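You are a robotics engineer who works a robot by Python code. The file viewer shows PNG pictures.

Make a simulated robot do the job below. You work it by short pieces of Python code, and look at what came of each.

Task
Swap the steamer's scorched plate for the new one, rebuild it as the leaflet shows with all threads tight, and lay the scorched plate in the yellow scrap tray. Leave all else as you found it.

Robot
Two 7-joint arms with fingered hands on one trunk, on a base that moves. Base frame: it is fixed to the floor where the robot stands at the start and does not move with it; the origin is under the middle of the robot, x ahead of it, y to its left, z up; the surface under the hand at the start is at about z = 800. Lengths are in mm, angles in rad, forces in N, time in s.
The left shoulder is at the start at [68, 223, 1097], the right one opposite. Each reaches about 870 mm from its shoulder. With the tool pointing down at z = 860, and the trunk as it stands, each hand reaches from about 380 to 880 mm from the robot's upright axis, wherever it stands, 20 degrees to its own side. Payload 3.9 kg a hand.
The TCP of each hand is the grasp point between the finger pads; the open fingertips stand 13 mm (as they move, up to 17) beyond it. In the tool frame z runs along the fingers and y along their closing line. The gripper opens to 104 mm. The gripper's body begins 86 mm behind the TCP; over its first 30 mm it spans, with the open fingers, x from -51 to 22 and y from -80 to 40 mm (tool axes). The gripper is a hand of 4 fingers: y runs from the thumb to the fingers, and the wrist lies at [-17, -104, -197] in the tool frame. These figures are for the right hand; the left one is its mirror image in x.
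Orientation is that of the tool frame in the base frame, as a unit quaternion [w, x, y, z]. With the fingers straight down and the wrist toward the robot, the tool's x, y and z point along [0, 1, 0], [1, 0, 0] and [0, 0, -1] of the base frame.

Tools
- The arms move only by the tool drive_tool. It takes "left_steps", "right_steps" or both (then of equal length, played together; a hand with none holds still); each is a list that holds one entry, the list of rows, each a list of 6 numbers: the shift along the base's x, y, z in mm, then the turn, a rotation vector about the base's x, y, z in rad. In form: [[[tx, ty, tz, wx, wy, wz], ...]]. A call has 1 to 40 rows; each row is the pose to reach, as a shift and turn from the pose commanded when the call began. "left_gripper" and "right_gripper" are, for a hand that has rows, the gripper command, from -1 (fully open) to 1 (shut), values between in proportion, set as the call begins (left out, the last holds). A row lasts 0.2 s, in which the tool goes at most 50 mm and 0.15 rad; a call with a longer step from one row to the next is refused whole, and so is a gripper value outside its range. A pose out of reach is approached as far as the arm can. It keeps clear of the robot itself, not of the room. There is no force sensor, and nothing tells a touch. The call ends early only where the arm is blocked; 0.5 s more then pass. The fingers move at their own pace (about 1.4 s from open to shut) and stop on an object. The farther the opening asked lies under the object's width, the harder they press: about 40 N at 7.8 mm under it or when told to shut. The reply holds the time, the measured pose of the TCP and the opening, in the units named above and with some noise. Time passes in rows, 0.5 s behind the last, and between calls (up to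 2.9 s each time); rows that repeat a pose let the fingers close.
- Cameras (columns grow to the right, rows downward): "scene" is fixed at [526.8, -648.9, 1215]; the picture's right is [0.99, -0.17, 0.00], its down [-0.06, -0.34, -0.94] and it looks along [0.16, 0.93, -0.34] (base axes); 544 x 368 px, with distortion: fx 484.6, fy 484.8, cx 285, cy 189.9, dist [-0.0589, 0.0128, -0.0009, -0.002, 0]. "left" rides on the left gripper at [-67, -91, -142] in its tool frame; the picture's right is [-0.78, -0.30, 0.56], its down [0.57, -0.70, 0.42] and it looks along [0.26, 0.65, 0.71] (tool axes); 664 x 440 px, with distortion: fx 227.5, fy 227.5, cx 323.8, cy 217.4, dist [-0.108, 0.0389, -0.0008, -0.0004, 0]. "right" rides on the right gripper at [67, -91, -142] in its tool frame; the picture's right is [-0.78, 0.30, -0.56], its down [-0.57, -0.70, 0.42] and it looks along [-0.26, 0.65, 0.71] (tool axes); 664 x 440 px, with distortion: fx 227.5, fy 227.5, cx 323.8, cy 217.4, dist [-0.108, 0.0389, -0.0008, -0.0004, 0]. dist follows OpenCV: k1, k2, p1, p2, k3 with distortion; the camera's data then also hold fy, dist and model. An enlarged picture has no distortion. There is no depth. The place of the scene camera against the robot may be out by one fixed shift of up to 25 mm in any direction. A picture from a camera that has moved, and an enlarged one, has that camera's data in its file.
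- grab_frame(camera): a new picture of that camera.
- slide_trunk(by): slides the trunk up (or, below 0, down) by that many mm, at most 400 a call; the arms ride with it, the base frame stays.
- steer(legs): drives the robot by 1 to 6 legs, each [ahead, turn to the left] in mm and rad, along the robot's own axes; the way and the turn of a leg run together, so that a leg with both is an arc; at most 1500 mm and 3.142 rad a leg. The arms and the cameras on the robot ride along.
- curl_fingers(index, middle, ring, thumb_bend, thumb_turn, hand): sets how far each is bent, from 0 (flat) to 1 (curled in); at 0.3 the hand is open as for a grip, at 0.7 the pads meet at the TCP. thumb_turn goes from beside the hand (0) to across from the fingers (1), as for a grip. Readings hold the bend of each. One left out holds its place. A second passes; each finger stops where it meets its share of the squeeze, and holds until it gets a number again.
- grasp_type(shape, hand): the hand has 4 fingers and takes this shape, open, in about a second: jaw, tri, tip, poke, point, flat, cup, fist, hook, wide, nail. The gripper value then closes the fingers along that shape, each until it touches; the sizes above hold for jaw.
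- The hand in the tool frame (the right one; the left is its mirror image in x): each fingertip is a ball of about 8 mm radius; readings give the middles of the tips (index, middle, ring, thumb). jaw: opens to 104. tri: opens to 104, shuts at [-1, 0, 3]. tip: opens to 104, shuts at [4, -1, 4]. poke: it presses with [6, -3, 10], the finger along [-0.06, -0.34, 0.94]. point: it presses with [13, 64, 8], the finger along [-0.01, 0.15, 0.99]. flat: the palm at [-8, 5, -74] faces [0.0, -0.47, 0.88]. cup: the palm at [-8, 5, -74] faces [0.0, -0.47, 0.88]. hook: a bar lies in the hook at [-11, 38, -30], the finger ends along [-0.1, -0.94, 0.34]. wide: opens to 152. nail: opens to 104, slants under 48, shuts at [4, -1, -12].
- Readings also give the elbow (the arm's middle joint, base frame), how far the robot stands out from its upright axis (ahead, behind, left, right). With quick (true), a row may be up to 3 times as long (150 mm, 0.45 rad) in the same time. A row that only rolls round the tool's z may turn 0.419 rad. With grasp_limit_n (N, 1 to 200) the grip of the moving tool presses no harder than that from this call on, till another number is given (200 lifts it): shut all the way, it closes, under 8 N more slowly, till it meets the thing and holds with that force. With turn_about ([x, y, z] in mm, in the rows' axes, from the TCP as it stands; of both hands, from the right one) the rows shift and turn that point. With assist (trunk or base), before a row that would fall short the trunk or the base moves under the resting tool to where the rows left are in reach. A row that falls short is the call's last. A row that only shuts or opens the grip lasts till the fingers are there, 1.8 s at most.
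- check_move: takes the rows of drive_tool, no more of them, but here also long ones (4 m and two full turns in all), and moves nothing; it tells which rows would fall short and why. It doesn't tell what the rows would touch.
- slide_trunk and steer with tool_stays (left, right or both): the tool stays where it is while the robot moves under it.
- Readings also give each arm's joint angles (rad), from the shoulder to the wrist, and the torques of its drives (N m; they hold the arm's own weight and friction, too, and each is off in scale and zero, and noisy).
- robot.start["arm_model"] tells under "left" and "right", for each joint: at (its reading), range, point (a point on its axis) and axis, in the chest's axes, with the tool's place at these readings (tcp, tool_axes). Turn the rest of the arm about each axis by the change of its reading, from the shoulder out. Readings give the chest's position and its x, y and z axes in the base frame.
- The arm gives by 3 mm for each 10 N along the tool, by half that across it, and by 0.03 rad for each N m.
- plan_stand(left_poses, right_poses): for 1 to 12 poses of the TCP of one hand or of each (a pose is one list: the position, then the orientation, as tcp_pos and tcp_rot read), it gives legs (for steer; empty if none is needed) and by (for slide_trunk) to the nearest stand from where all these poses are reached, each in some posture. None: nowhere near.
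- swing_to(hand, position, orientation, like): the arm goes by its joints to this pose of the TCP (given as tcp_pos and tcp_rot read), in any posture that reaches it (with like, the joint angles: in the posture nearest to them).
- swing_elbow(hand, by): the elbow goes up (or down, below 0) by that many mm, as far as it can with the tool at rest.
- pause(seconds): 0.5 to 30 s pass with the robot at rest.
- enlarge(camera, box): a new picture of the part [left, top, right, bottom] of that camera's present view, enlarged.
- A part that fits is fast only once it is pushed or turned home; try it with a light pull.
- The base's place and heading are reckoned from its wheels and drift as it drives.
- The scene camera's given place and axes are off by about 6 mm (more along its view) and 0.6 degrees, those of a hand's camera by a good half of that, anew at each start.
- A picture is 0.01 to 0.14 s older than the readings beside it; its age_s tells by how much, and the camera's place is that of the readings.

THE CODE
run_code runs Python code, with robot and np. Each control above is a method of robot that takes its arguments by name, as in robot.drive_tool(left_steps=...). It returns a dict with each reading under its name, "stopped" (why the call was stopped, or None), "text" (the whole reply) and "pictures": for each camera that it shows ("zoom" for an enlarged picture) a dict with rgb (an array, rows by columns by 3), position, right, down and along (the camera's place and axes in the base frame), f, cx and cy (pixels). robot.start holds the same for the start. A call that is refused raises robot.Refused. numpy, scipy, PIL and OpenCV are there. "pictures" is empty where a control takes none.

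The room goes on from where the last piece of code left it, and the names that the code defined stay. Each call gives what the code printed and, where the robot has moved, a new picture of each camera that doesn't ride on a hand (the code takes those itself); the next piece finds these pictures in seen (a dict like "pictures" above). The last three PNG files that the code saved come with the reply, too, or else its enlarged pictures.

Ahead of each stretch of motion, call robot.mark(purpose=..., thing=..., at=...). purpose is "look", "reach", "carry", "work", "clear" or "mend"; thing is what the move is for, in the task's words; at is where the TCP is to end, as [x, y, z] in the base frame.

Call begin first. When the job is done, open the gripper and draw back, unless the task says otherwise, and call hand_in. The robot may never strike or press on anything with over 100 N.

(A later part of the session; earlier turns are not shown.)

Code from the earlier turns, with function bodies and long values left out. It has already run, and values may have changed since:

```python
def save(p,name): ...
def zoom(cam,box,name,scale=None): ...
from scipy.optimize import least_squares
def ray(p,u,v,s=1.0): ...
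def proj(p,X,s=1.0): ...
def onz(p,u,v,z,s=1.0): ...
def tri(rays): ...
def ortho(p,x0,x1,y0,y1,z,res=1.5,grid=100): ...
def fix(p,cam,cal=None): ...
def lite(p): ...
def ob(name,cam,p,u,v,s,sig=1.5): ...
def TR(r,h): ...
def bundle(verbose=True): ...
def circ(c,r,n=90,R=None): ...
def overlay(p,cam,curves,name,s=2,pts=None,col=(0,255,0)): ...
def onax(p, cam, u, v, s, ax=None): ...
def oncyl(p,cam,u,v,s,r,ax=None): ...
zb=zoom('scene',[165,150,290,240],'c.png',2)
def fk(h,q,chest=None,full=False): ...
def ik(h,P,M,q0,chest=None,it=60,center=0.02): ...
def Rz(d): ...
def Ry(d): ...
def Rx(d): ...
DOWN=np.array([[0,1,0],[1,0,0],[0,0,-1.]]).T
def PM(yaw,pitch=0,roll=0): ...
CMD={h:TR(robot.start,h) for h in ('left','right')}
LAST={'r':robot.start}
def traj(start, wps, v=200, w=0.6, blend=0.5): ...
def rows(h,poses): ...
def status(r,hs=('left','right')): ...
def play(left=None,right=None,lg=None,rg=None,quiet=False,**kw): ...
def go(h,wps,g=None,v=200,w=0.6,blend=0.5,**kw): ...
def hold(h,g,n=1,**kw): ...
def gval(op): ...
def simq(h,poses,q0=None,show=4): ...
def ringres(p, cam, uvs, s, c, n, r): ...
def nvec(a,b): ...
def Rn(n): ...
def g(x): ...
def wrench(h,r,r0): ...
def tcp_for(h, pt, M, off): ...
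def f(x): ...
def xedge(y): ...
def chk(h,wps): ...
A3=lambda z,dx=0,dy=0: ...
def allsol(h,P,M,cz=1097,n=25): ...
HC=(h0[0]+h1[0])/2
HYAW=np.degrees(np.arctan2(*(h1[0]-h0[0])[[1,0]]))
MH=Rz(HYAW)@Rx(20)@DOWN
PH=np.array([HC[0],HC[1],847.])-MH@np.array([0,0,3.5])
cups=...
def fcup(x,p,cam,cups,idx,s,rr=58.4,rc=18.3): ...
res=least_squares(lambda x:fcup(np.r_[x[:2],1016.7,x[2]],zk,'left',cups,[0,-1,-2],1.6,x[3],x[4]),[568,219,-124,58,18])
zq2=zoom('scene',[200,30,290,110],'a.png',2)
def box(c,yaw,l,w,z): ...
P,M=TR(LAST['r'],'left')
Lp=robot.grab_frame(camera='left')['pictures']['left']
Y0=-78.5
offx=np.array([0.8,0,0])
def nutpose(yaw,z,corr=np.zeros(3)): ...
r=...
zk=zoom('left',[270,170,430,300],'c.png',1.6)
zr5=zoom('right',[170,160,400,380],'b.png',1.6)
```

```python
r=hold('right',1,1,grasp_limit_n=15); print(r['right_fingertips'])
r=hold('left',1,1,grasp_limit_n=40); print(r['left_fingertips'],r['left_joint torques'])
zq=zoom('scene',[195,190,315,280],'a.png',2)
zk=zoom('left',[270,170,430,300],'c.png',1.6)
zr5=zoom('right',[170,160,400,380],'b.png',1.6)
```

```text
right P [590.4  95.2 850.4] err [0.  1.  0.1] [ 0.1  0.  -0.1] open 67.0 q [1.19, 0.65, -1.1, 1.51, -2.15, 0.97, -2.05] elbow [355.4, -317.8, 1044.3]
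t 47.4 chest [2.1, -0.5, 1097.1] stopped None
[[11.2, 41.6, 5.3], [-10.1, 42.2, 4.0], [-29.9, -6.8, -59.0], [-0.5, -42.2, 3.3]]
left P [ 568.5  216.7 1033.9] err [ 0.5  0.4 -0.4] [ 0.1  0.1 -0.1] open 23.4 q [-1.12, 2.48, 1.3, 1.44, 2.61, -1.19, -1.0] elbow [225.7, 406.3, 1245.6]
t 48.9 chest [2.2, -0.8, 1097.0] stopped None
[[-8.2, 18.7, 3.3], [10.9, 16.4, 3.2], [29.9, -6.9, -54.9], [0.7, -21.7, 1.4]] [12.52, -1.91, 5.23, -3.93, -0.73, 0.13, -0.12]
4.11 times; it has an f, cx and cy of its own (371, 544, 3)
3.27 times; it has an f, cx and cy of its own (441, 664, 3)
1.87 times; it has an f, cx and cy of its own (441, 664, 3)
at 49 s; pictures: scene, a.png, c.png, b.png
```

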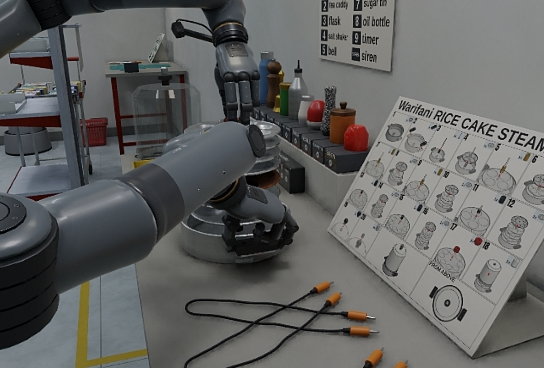

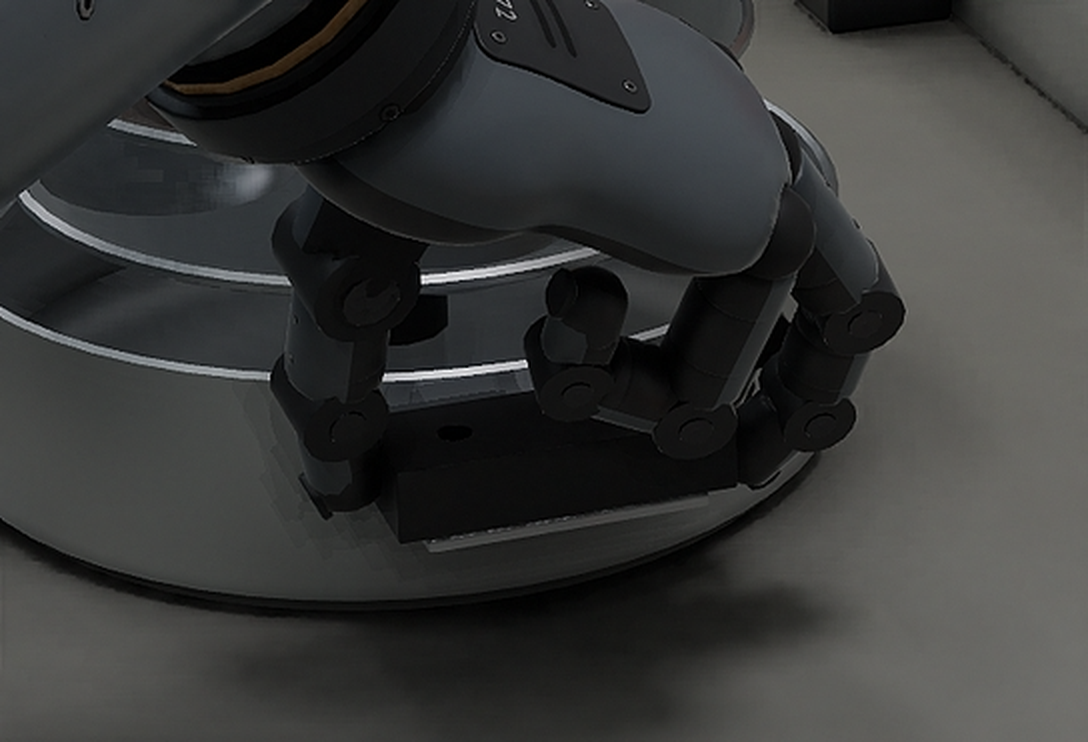

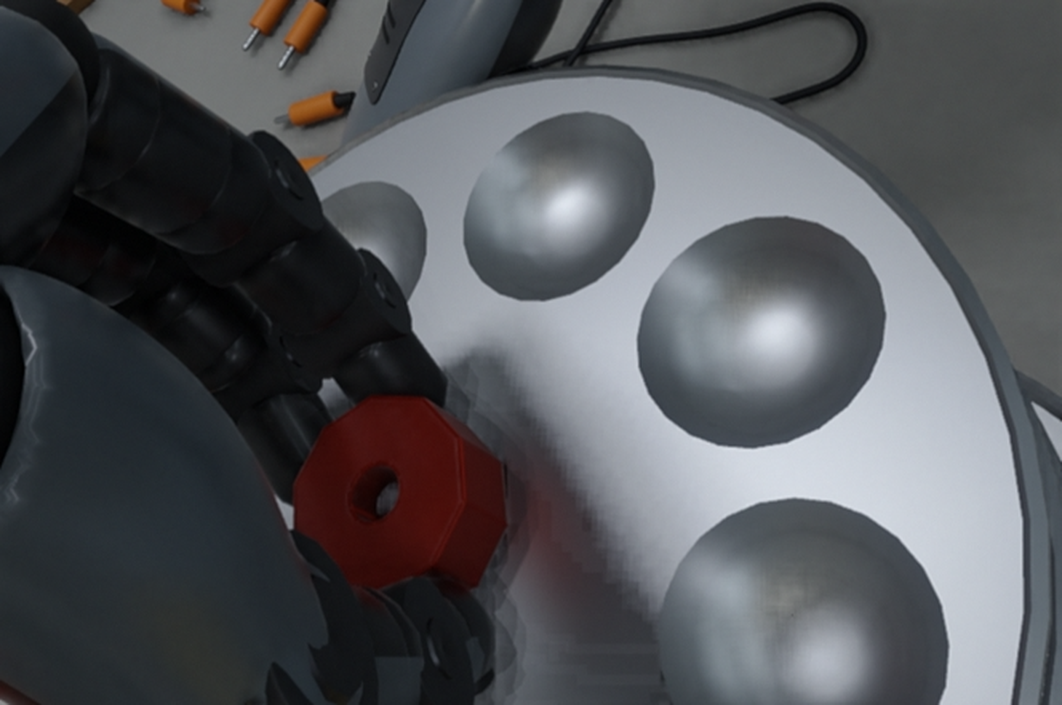

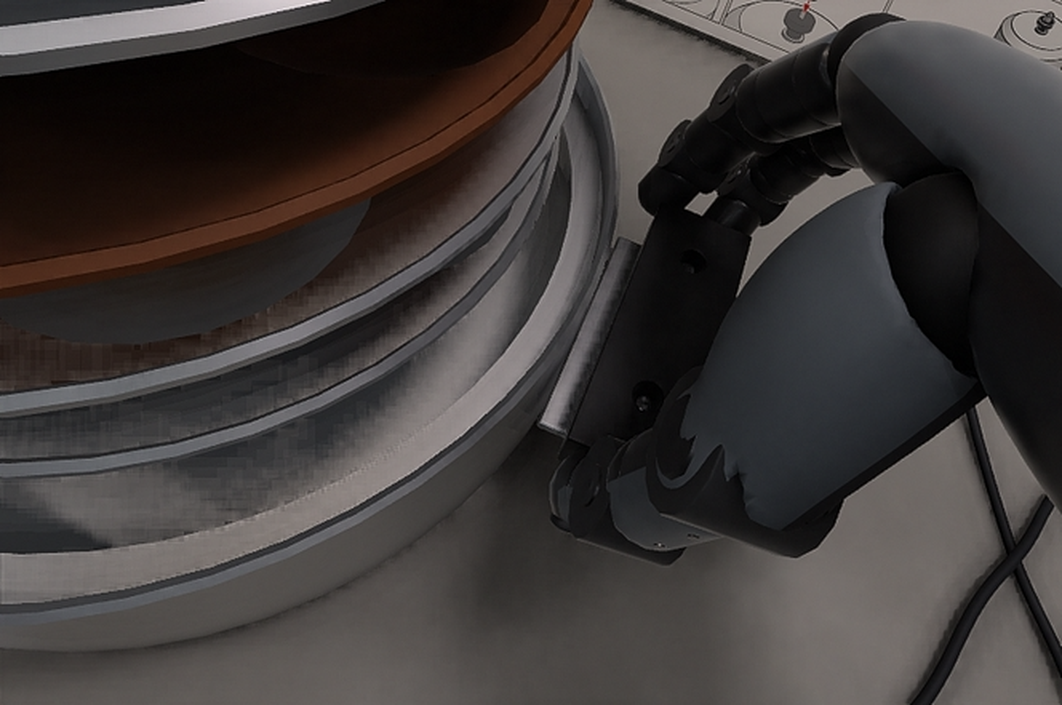

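```python
def tipcenter(r,h='left'):
    T=np.array(r[h+'_fingertips'])[[0,1,3]]; A=2*(T[1:,:2]-T[0,:2]); b=(T[1:,:2]**2).sum(1)-(T[0,:2]**2).sum()
    c=np.linalg.solve(A,b); return np.array([c[0],c[1],0]),np.linalg.norm(T[0,:2]-c),T[:,2].mean()
def turn(h,dyaw,dz,off,w=1.2,g=None,blend=0.4,**kw):
    P0,M0=CMD[h]; C=P0+M0@off; n=max(2,int(abs(dyaw)/10)); wps=[]
    for k in range(1,n+1):
        M=Rz(dyaw*k/n)@M0; wps.append((C+[0,0,dz*k/n]-M@off,M))
    return go(h,wps,g=g,v=60,w=w,blend=blend,**kw)
print(tipcenter(LAST['r']))
robot.mark(purpose='work',thing='red nut',at=list(A3(1035)))
r=turn('left',122,1.0,np.array([-0.7,-0.8,0]),w=0.8)
print(r['left_fingertips'],r['left_joint torques'],tipcenter(r)); print(r['text'][-360:-200])
zk=zoom('left',[270,170,430,300],'c.png',1.6)
zr5=zoom('right',[170,160,400,380],'b.png',1.6)
zw=zoom('scene',[185,85,285,155],'a.png',2)
```

```text
(array([-0.87, -0.86,  0.  ]), np.float64(20.893885767371874), np.float64(2.6333333333333333))
left P [ 570.9  224.7 1036.7] err [3.6 6.7 1.4] [ 0.3 -0.5  0.2] open 0.2 q [-0.8, 2.55, 1.02, 1.97, 1.54, -1.36, 1.84] elbow [210.8, 383.1, 1290.8]
t 52.6 chest [0.5, 1.8, 1098.0] stopped None
[[-5.5, -2.7, 1.8], [10.8, -16.6, -8.0], [29.4, -4.3, -64.0], [0.1, 26.1, -14.8]] [11.0, 3.57, 7.15, -1.05, 0.31, 1.02, -0.06] (array([17.51,  7.77,  0.  ]), np.float64(25.276842335163124), np.float64(-7.0))
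 -1.09, 0.29]
right_elbow: [354.7, -319.3, 1042.4]
left joints allow a turn about the tool's z of: [2.269, -0.175]
trunk travel left (down, up): [-550.0, 390.0]
3.27 times; it has an f, cx and cy of its own (441, 664, 3)
1.87 times; it has an f, cx and cy of its own (441, 664, 3)
5.28 times; it has an f, cx and cy of its own (371, 544, 3)
at 56 s; pictures: scene, c.png, b.png, a.png
```

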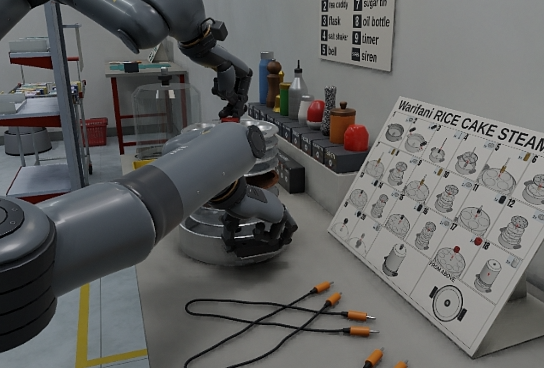

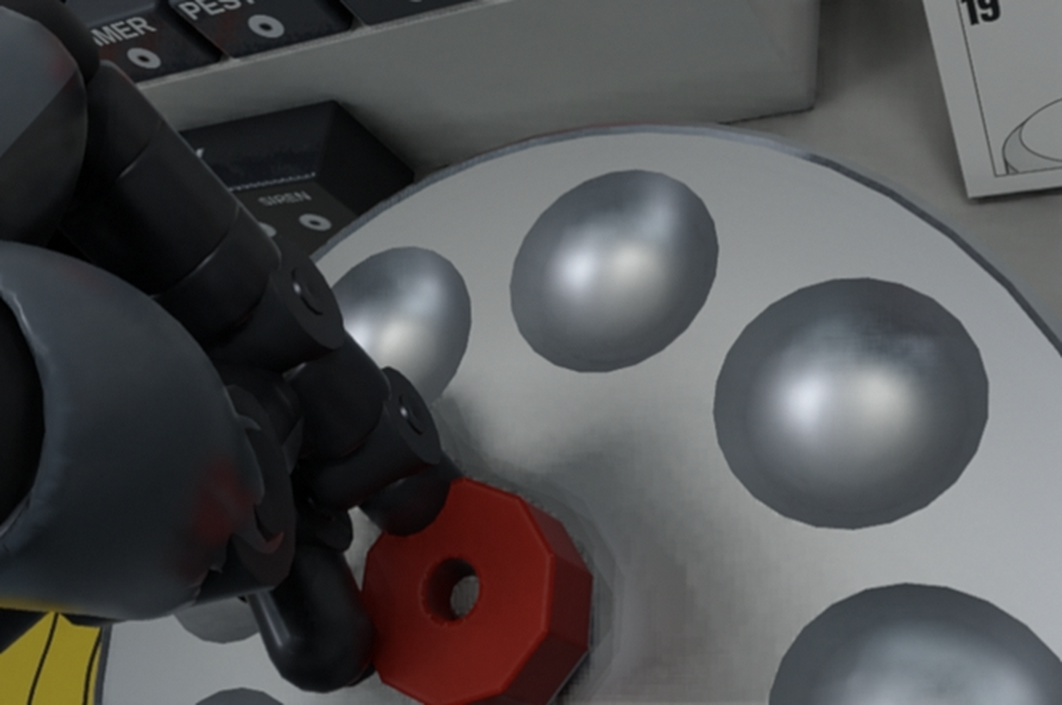

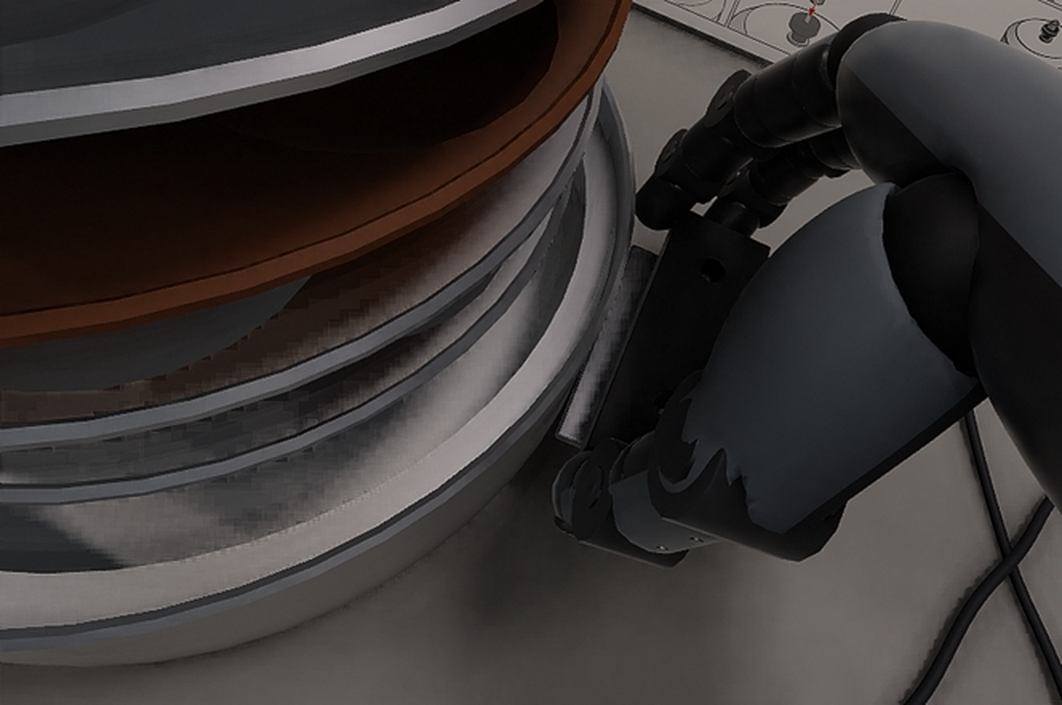

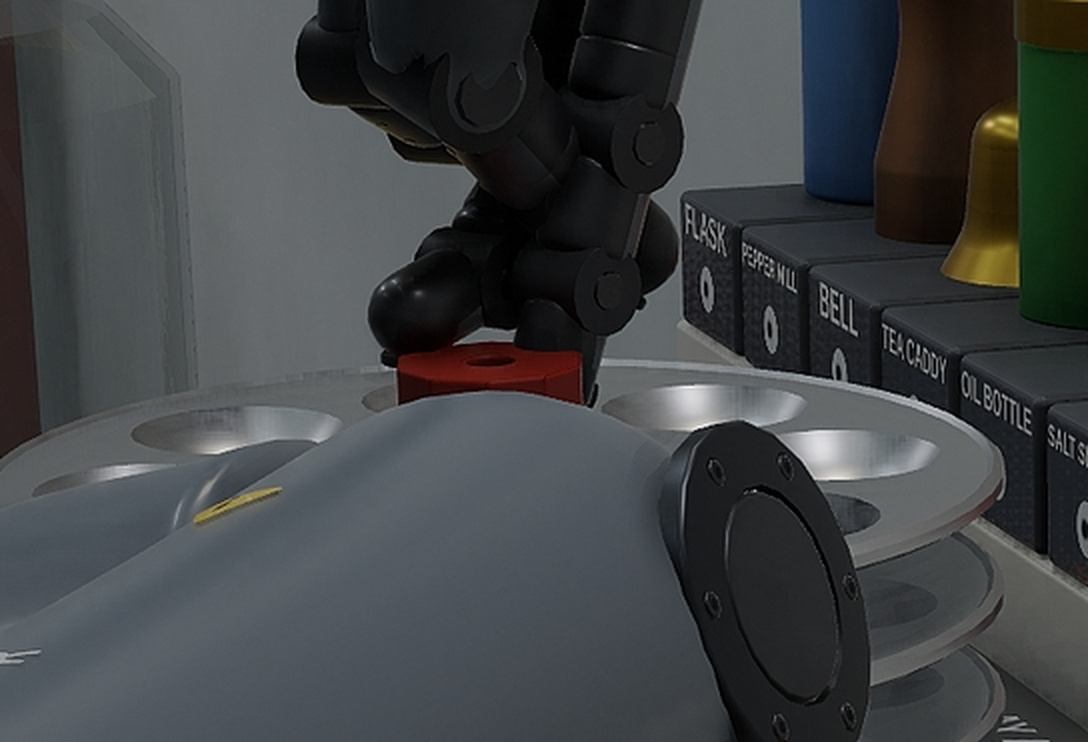

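```python
robot.mark(purpose='mend',thing='red nut',at=list(A3(1058)))
P0,M0=CMD['left']
r=go('left',[(P0+[0,0,22],Rz(-8)@M0)],g=gval(50),v=50,blend=0.2)
print(r['left_fingertips'],r['left_joint torques']); status(r,['right']); print(r['right_fingertips'])
zk=zoom('left',[290,190,450,330],'c.png',1.6)
zr5=zoom('right',[170,160,400,380],'b.png',1.6)
zw=zoom('scene',[185,85,285,155],'a.png',2)
```

```text
left P [ 567.6  219.2 1056.3] err [ 0.3  1.2 -1. ] [ 0.2 -0.2 -0. ] open 49.8 q [-0.77, 2.5, 1.04, 1.99, 1.55, -1.32, 1.68] elbow [197.6, 394.5, 1290.6]
t 58.4 chest [0.6, -1.1, 1097.6] stopped None
[[-10.5, 32.6, 3.9], [11.1, 32.5, 3.8], [30.0, -6.9, -53.9], [1.0, -33.7, 2.5]] [10.47, -0.64, 5.11, -4.28, -1.89, -0.03, -0.06]
right P [588.4  94.7 851.5] err [-2.   0.5  1.2] [ 0.1 -0.   0.8] open 64.2 q [1.18, 0.65, -1.08, 1.52, -2.16, 0.97, -2.08] elbow [356.5, -317.8, 1041.2]
t 58.4 chest [0.6, -1.1, 1097.6] stopped None
[[9.9, 36.9, 4.4], [-11.2, 40.7, 4.2], [-30.9, -3.7, -64.3], [0.7, -41.2, 2.8]]
2.99 times; it has an f, cx and cy of its own (441, 664, 3)
1.87 times; it has an f, cx and cy of its own (441, 664, 3)
5.28 times; it has an f, cx and cy of its own (371, 544, 3)
at 58 s; pictures: scene, c.png, b.png, a.png
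```

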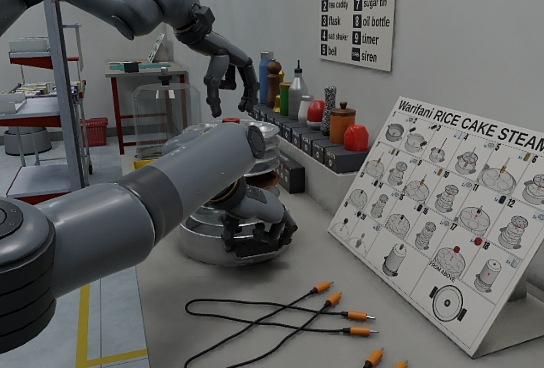

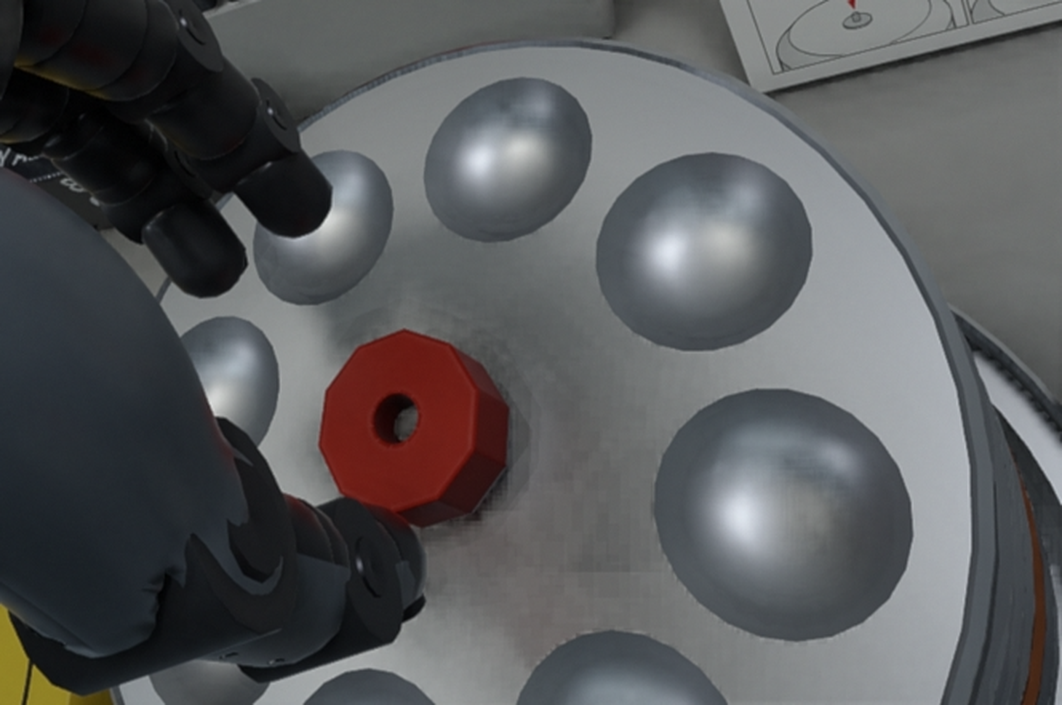

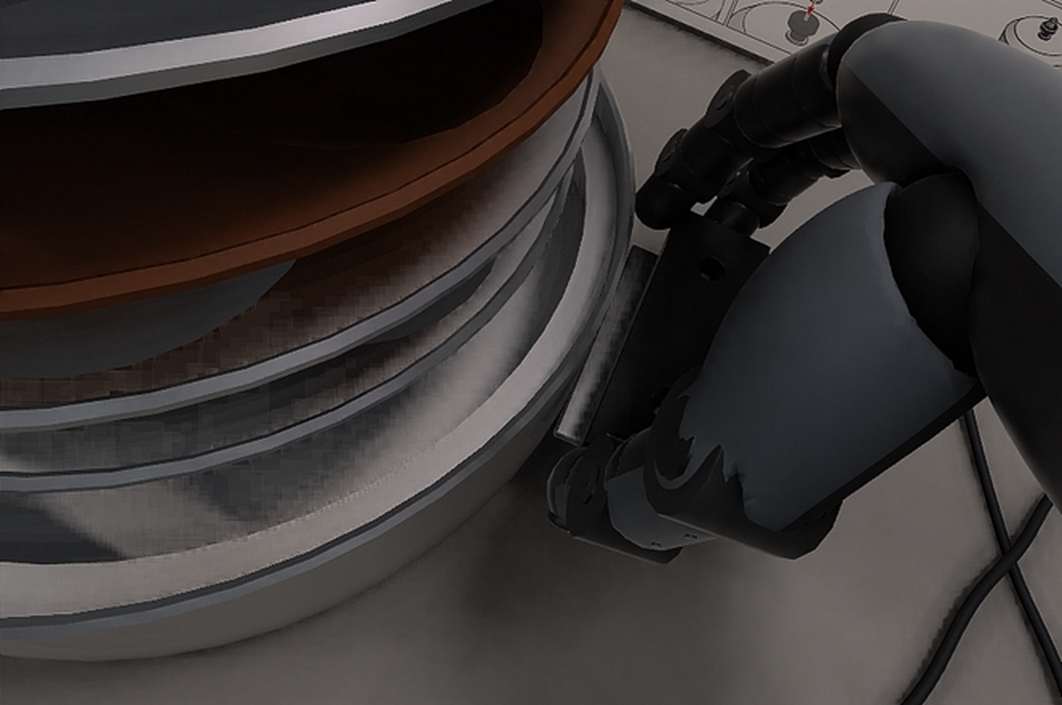

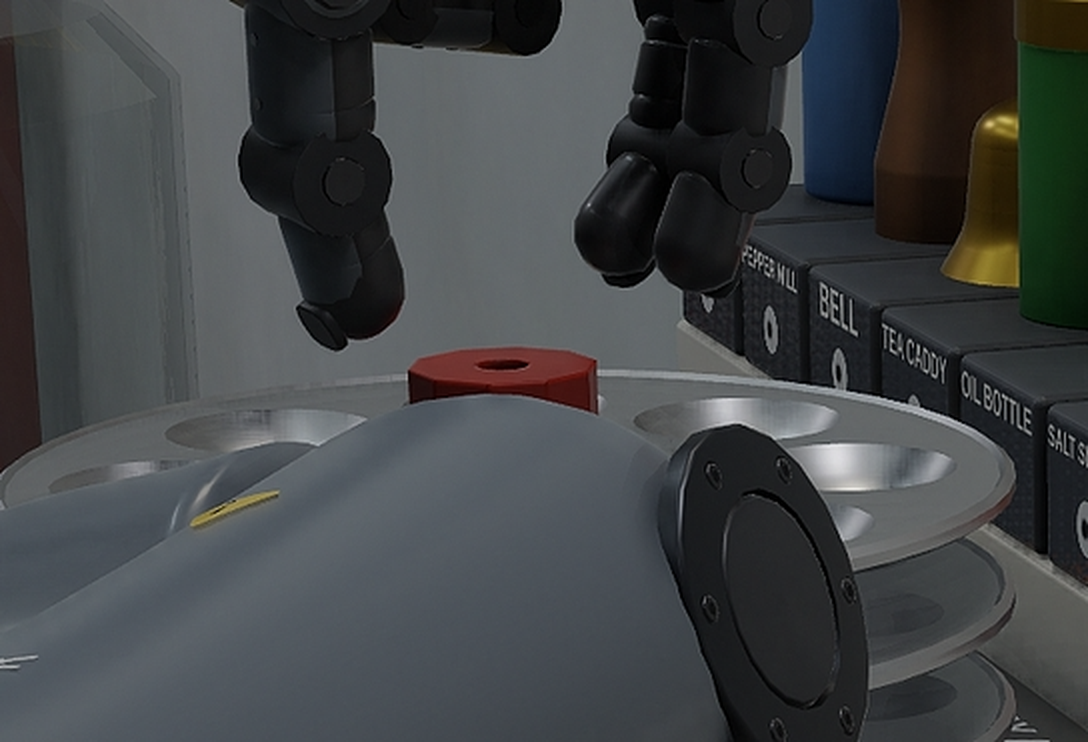

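```python
def nutfit(p,cam,hole,verts,z,s=1.6):
    c=onz(fix(p,cam),*hole,z,s); V=np.array([onz(fix(p,cam),*uv,z-0.4,s) for uv in verts]); d=V-c
    a=np.angle(np.exp(10j*np.arctan2(d[:,1],d[:,0])).mean())/10
    return c,np.degrees(a),np.linalg.norm(d[:,:2],axis=1).mean()
print(nutfit(zk,'left',(396,418),[(404,330),(451,345),(476,397),(471,457),(437,499),(386,512),(340,491),(319,443),(326,386),(358,346)],1037.8))
cups=[[(425,175),(460,105),(525,78),(580,105),(590,160),(555,220),(495,241),(445,222)],[(597,255),(635,180),(710,153),(785,180),(811,245),(775,322),(695,351),(620,320)],[(656,510),(695,420),(785,389),(875,430),(912,520),(880,608),(795,640),(700,600)]]
print([np.mean([onz(fix(zk,'left'),*uv,1017,1.6) for uv in pts],0) for pts in cups])
res=least_squares(lambda x:fcup(x,zk,'left',cups,[0,-1,-2],1.6),[566,214,1017,15]); print(res.x,res.fun.std())
print('nut',tri([ray(fix(zk,'left'),396,418,1.6),ray(fix(zw,'scene'),502,364,2)]))
print('h1',onz(fix(zr5,'right'),712,269,853.4,1.6),'corner',onz(fix(zr5,'right'),771,246,853.4,1.6),'bracket',onz(fix(zr5,'right'),556,430,840,1.6),onz(fix(zr5,'right'),633,246,840,1.6))
zq=zoom('scene',[185,140,305,270],'a.png',2)
zr6=zoom('right',[0,0,330,420],'b.png',1.6)
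```

```text
(array([ 564.74,  211.33, 1037.8 ]), np.float64(3.184213830911927), np.float64(15.76588030320777))
[array([ 622.05,  208.5 , 1017.  ]), array([ 603.19,  168.97, 1017.  ]), array([ 560.79,  153.92, 1017.  ])]
[ 564.95  213.18 1016.71   -3.7 ] 0.20880990609423483
nut (array([ 564.65,  211.28, 1037.87]), [0.1, 0.1])
h1 [611.14  90.13 853.4 ] corner [629.46  79.01 853.4 ] bracket [555.59 101.86 840.  ] [612.59 113.31 840.  ]
2.85 times; it has an f, cx and cy of its own (371, 544, 3)
0.97 times; it has an f, cx and cy of its own (441, 664, 3)
at 58 s; pictures: a.png, b.png
```

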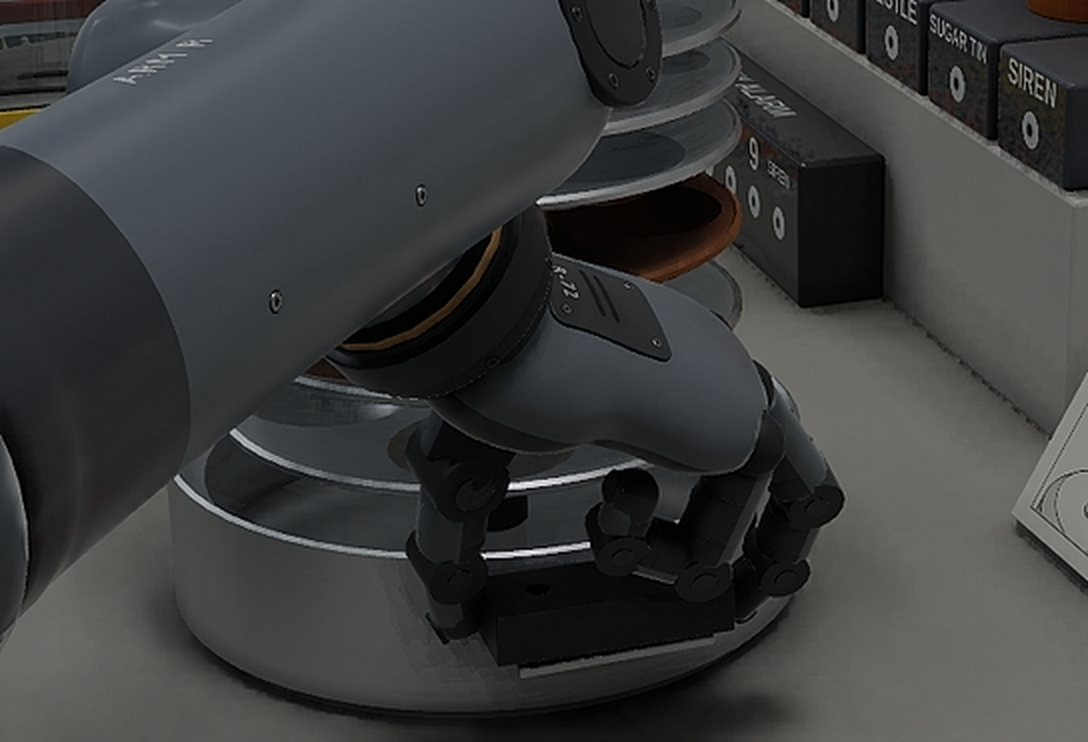

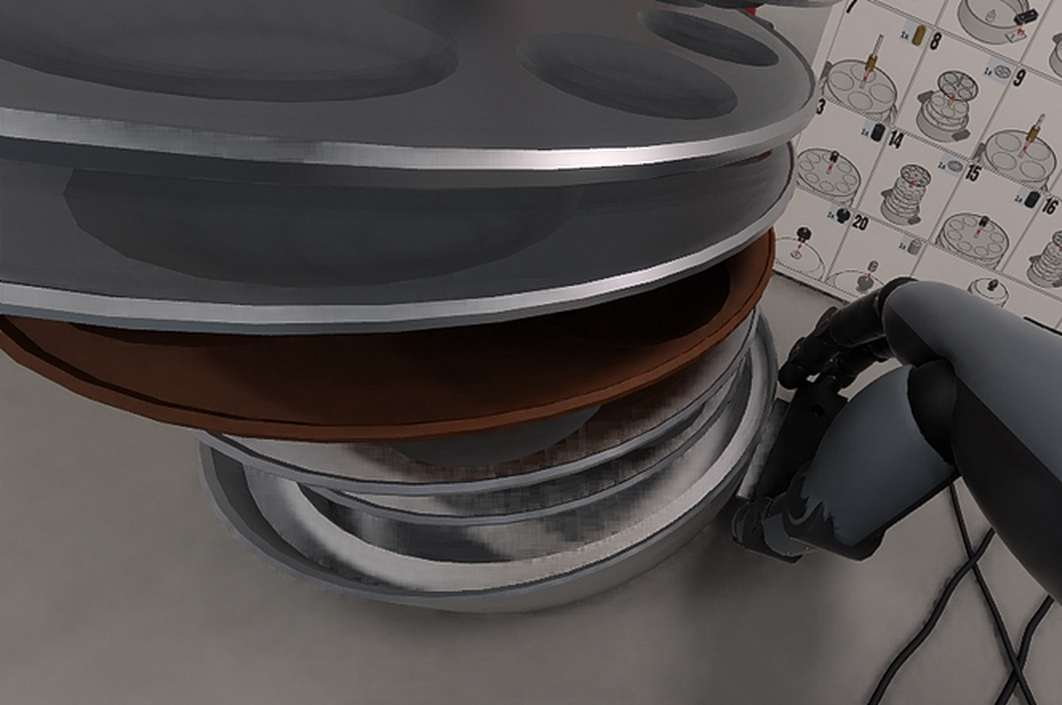

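```python
AX0=np.array([547.5,210.8])
for v in [(25,42),(121,139),(218,236),(358,378),(492,513),(626,646)]: print([oncyl(zb,'scene',510,v[0],2,83.5,AX0)[2].round(1),oncyl(zb,'scene',510,v[1],2,86.5,AX0)[2].round(1)])
ZP={1:866.5,2:896.7,3:926.7,4:956.8,5:977.0,6:997.0,7:1017.0}
def ang(X,ax): d=X[:2]-ax; return round(float(np.degrees(np.arctan2(d[1],d[0]))),1),round(float(np.linalg.norm(d)),1)
def cupfit(p,cam,pts,z,s,rc=None):
    X=np.array([onz(fix(p,cam),*uv,z,s)[:2] for uv in pts])
    f=lambda x:np.linalg.norm(X-x[:2],axis=1)-(x[2] if rc is None else rc)
    best=None
    for d in ([0,0],[15,0],[-15,0],[0,15],[0,-15]):
        res=least_squares(f,np.r_[X.mean(0)+d,25.])
        if best is None or res.cost<best.cost: best=res
    return best.x
print('start:')
for k,pts in [(1,[(453,565),(590,510),(727,560),(600,616)]),(2,[(266,440),(405,387),(546,428),(400,487)]),(4,[(248,175),(300,207),(400,215),(533,160)]),(5,[(277,88),(365,62),(453,85),(365,111)]),(6,[(390,0),(470,21),(555,0)])]:
    c=cupfit(zb,'scene',pts,ZP[k],2); print(k,ang(c,AX0),c[2].round(1))
c=cupfit(zb,'scene',[(720,298),(650,340),(520,345),(700,272)],ZP[3],2,29); print(3,ang(c,AX0))
c=cupfit(zb,'scene',[(158,270),(200,297),(280,308),(190,240)],ZP[3],2,29); print(3,ang(c,AX0))
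AX=np.array([564.8,211.5]); print('now:')
c=cupfit(zr6,'right',[(365,440),(420,463),(500,463),(560,442),(598,408)],ZP[2],1.6,29); print(2,ang(c,AX))
c=cupfit(zr6,'right',[(66,175),(85,225),(200,268),(350,285),(480,265),(560,220),(582,190)],ZP[4],1.6); print(4,ang(c,AX),c[2])
c=cupfit(zr6,'right',[(540,330),(620,343),(700,325),(728,290),(722,268)],ZP[3],1.6,29); print(3,ang(c,AX))
c=cupfit(zr6,'right',[(522,55),(560,35),(660,52),(735,98),(700,120),(600,100)],ZP[5],1.6); print(5,ang(c,AX),c[2])
```

```text
[np.float64(999.7), np.float64(997.0)]
[np.float64(979.9), np.float64(977.1)]
[np.float64(959.6), np.float64(956.8)]
[np.float64(929.8), np.float64(926.5)]
[np.float64(900.4), np.float64(897.0)]
[np.float64(870.4), np.float64(867.2)]
start:
1 (-75.5, 43.8) 29.9
2 (-126.4, 45.8) 30.0
4 (-125.2, 46.6) 29.8
5 (-126.6, 53.1) 18.3
6 (-99.8, 53.0) 16.9
3 (-73.7, 44.1)
3 (-174.8, 49.6)
now:
2 (-141.8, 52.1)
4 (-145.8, 42.5) 33.469915253907004
3 (-91.7, 49.1)
5 (-80.5, 48.4) 21.000908283502913
at 58 s; pictures: none, as the robot has not moved
```

```python
zq=zoom('scene',[195,190,315,280],'a.png',2)
zq3=zoom('scene',[200,215,270,262],'b.png',2)
```

```text
4.11 times; it has an f, cx and cy of its own (371, 544, 3)
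7.76 times; it has an f, cx and cy of its own (371, 544, 3)
at 58 s; pictures: a.png, b.png
```

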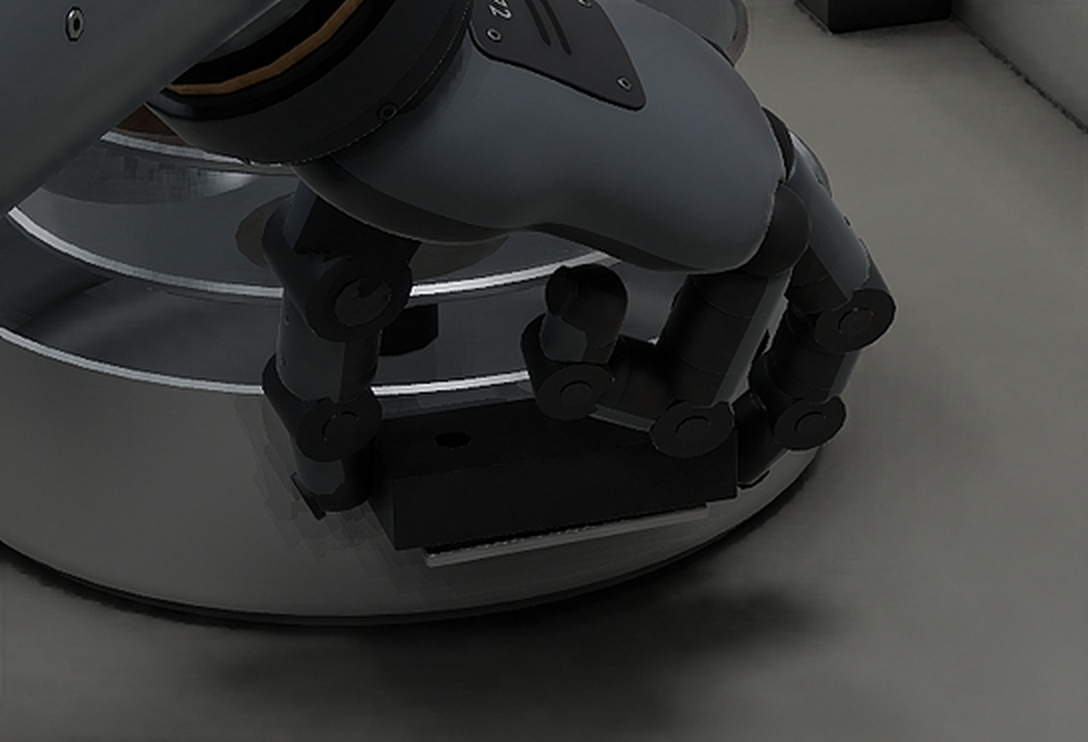

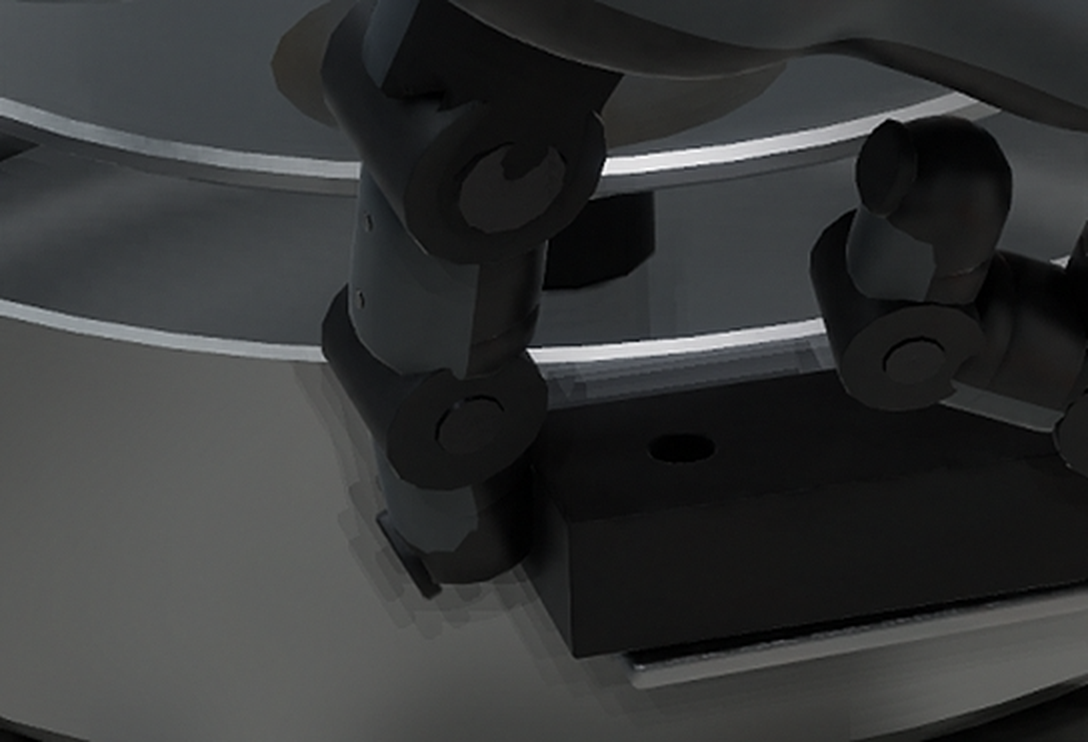

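```python
HC=np.array([590.2,87.3]); HYAW=11.3
MH=Rz(HYAW)@Rx(20)@DOWN
PH=np.array([HC[0],HC[1],848.])-MH@np.array([0,0,4.0])
offx=np.array([1.3,-1.0,0]); Y0=-50.8
robot.mark(purpose='mend',thing='red nut and pot handle',at=list(A3(1031)))
r=hold('right',gval(84),1,quiet=True)
P0,M0=CMD['left']
r=play(left=traj(CMD['left'],[nutpose(10,1055),nutpose(-35,1045),nutpose(Y0,1031.0)],v=60,w=0.7),right=traj(CMD['right'],[(PH,MH)],v=20))
r=hold('right',1,1,grasp_limit_n=25); print(r['right_fingertips'])
r=go('right',[(PH-[0,0,5.0],MH),(PH-[0,0,5.0],MH),(PH-[0,0,2.0],MH)],v=8,blend=0.2); print(r['right_fingertips'])
zq=zoom('scene',[195,190,315,280],'a.png',2)
zk=zoom('left',[270,170,430,300],'c.png',1.6)
zw=zoom('scene',[185,85,285,155],'b.png',2)
print(nutfit(zk,'left',(372,490),[(372,490)],1037.8)[0])
```

```text
left P [ 565.6  211.5 1032.1] err [1.2 1.6 1.1] [0.1 0.1 0.1] open 49.9 q [-0.92, 2.35, 1.12, 1.76, 2.34, -0.86, -0.36] elbow [185.8, 429.6, 1257.8]
right P [588.7  86.5 851.9] err [-1.8  0.5  0.1] [ 0.1  0.  -0.3] open 84.0 q [1.17, 0.67, -1.08, 1.53, -2.14, 0.96, -2.09] elbow [351.8, -324.5, 1041.9]
t 62.9 chest [0.5, -0.2, 1097.5] stopped None
right P [588.7  86.6 851.7] err [-1.8  0.6 -0.1] [ 0.1  0.  -0.3] open 66.8 q [1.17, 0.67, -1.08, 1.53, -2.14, 0.96, -2.09] elbow [351.8, -324.5, 1041.9]
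t 64.0 chest [0.6, -0.2, 1097.5] stopped None
[[10.9, 42.0, 3.9], [-11.3, 42.4, 3.8], [-30.5, -6.7, -56.4], [0.9, -40.5, 3.2]]
right P [588.9  87.3 851.6] err [-1.6  1.3  1.8] [ 0.1  0.  -0.1] open 62.2 q [1.17, 0.67, -1.08, 1.52, -2.14, 0.96, -2.09] elbow [352.0, -323.8, 1039.1]
t 65.7 chest [0.2, -0.2, 1097.4] stopped None
[[10.8, 41.2, 4.6], [-11.4, 41.3, 3.8], [-29.8, -5.1, -64.0], [0.9, -40.5, 3.2]]
4.11 times; it has an f, cx and cy of its own (371, 544, 3)
3.27 times; it has an f, cx and cy of its own (441, 664, 3)
5.28 times; it has an f, cx and cy of its own (371, 544, 3)
[ 565.08  210.   1037.8 ]
at 66 s; pictures: scene, a.png, c.png, b.png
```

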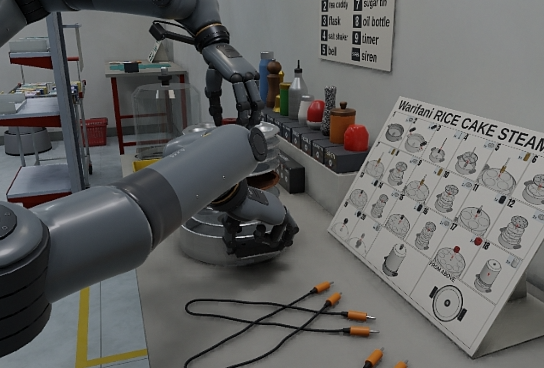

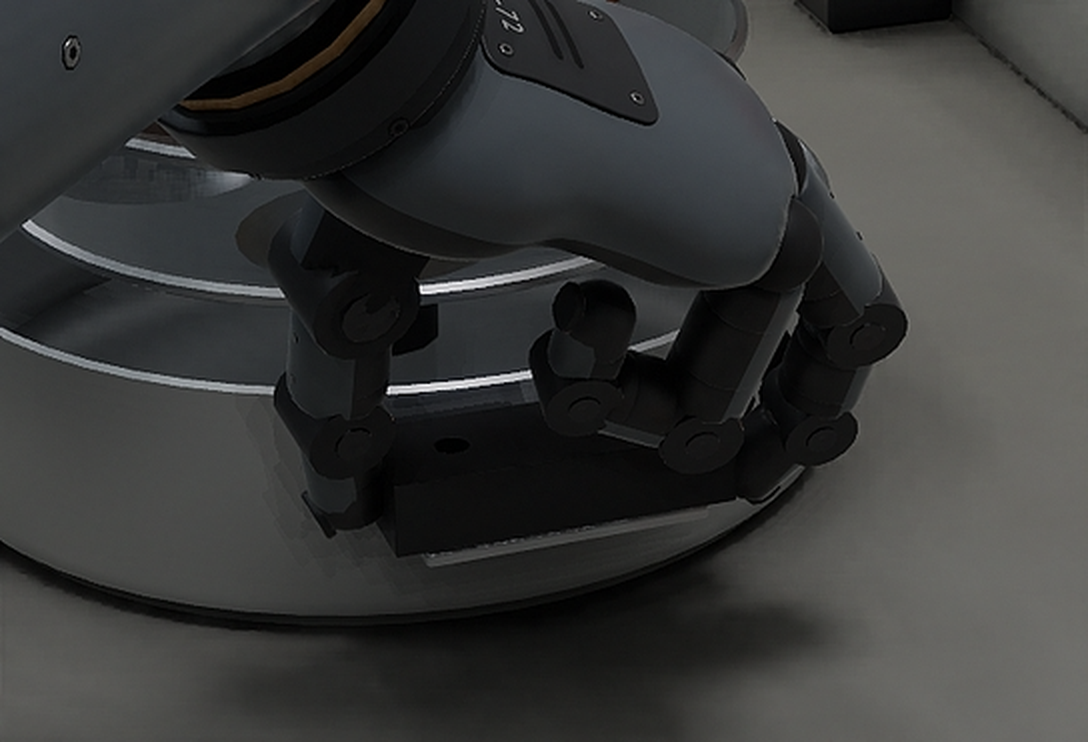

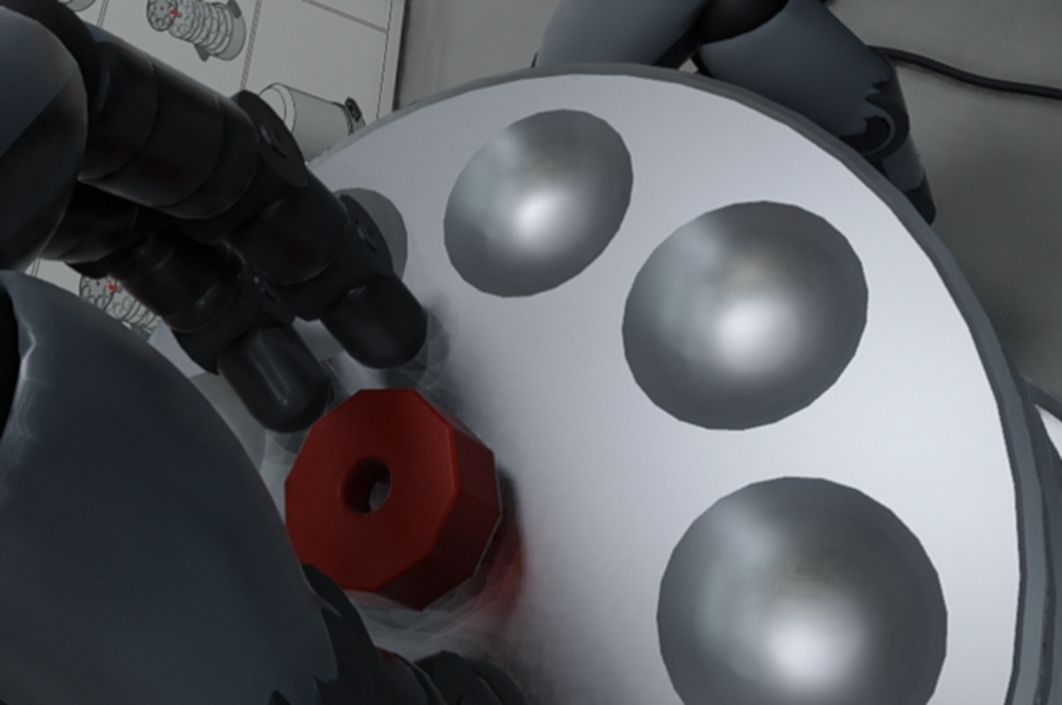

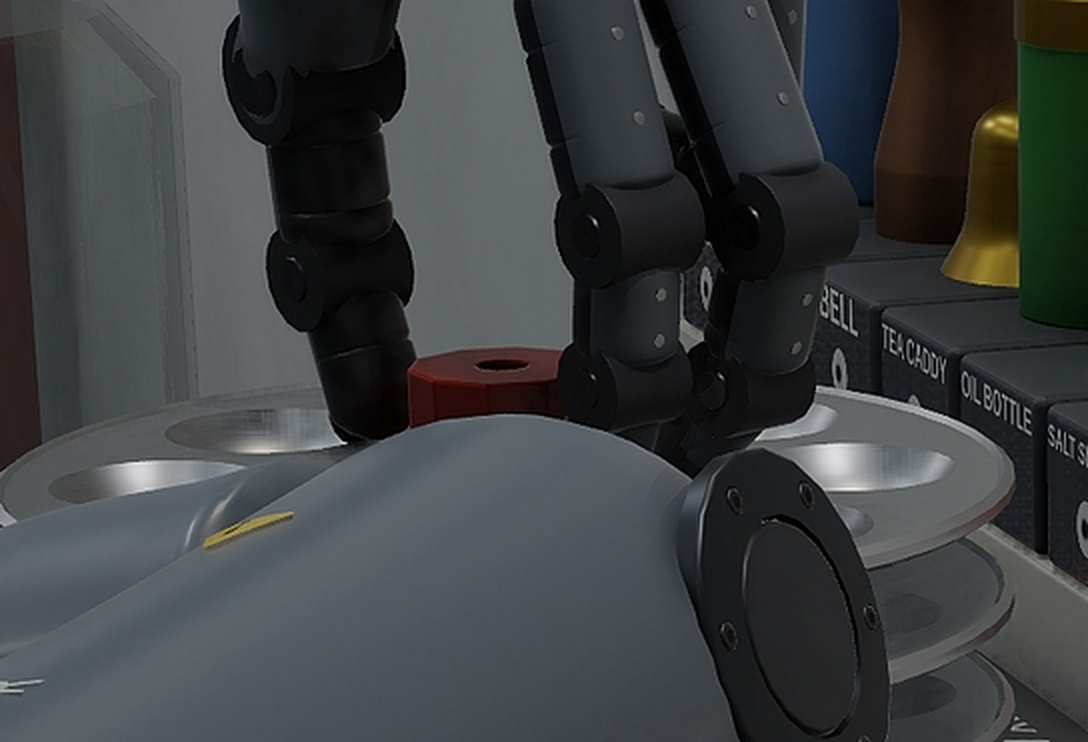

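```python
P0,M0=CMD['left']
r=go('left',[(P0+M0@np.array([-2.4,0,0])+[0,0,-1.0],M0)],v=10,blend=0.2)
r=hold('left',1,1,grasp_limit_n=40); print(r['left_fingertips'],tipcenter(r),r['left_joint torques'])
zk0=zoom('left',[270,170,430,300],'b.png',1.6)
c=tipcenter(r)[0]
robot.mark(purpose='work',thing='red nut',at=list(A3(1031)))
r=turn('left',25,0.0,c,w=0.4); print(r['left_fingertips'],tipcenter(r),r['left_joint torques']); status(r,['right'])
zk=zoom('left',[270,170,430,300],'c.png',1.6)
zw=zoom('scene',[185,85,285,155],'a.png',2)
```

```text
left P [ 563.4  210.6 1031.6] err [0.8 2.2 1.6] [0.  0.  0.1] open 50.2 q [-0.92, 2.35, 1.12, 1.77, 2.33, -0.86, -0.35] elbow [183.1, 427.7, 1258.3]
t 66.8 chest [0.1, -0.2, 1097.5] stopped None
left P [ 564.4  209.8 1031.9] err [1.8 1.4 1.9] [-0.   0.1  0.1] open 37.5 q [-0.92, 2.35, 1.12, 1.77, 2.33, -0.86, -0.35] elbow [183.1, 427.7, 1258.3]
t 67.5 chest [0.0, -0.3, 1097.5] stopped None
[[-9.0, 25.1, 4.4], [11.6, 25.0, 4.4], [30.0, -6.9, -53.9], [-0.4, -29.0, 2.9]] (array([ 1.17, -1.02,  0.  ]), np.float64(28.027875993814206), np.float64(3.9000000000000004)) [8.73, 1.17, 4.57, -3.21, -0.75, 0.01, -0.16]
3.27 times; it has an f, cx and cy of its own (441, 664, 3)
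left P [ 564.   208.8 1032.3] err [0.8 0.4 2.3] [-0.3  0.2 -0.2] open 17.1 q [-0.7, 2.33, 0.89, 1.99, 1.93, -0.74, 0.39] elbow [165.0, 430.1, 1273.4]
t 69.4 chest [0.3, -0.5, 1097.5] stopped None
[[-7.7, 18.2, 3.3], [11.3, 16.6, 2.5], [30.5, -4.6, -62.9], [2.2, -19.4, 1.6]] (array([0.35, 0.22, 0.  ]), np.float64(19.703773718961763), np.float64(2.466666666666667)) [8.52, 2.43, 3.86, -3.7, -1.02, -0.14, -0.12]
right P [589.1  87.  851.7] err [-1.4  1.   1.9] [ 0.1  0.  -0.3] open 61.8 q [1.17, 0.67, -1.08, 1.52, -2.14, 0.96, -2.09] elbow [352.0, -323.8, 1039.1]
t 69.4 chest [0.3, -0.5, 1097.5] stopped None
3.27 times; it has an f, cx and cy of its own (441, 664, 3)
5.28 times; it has an f, cx and cy of its own (371, 544, 3)
at 69 s; pictures: scene, b.png, c.png, a.png
```

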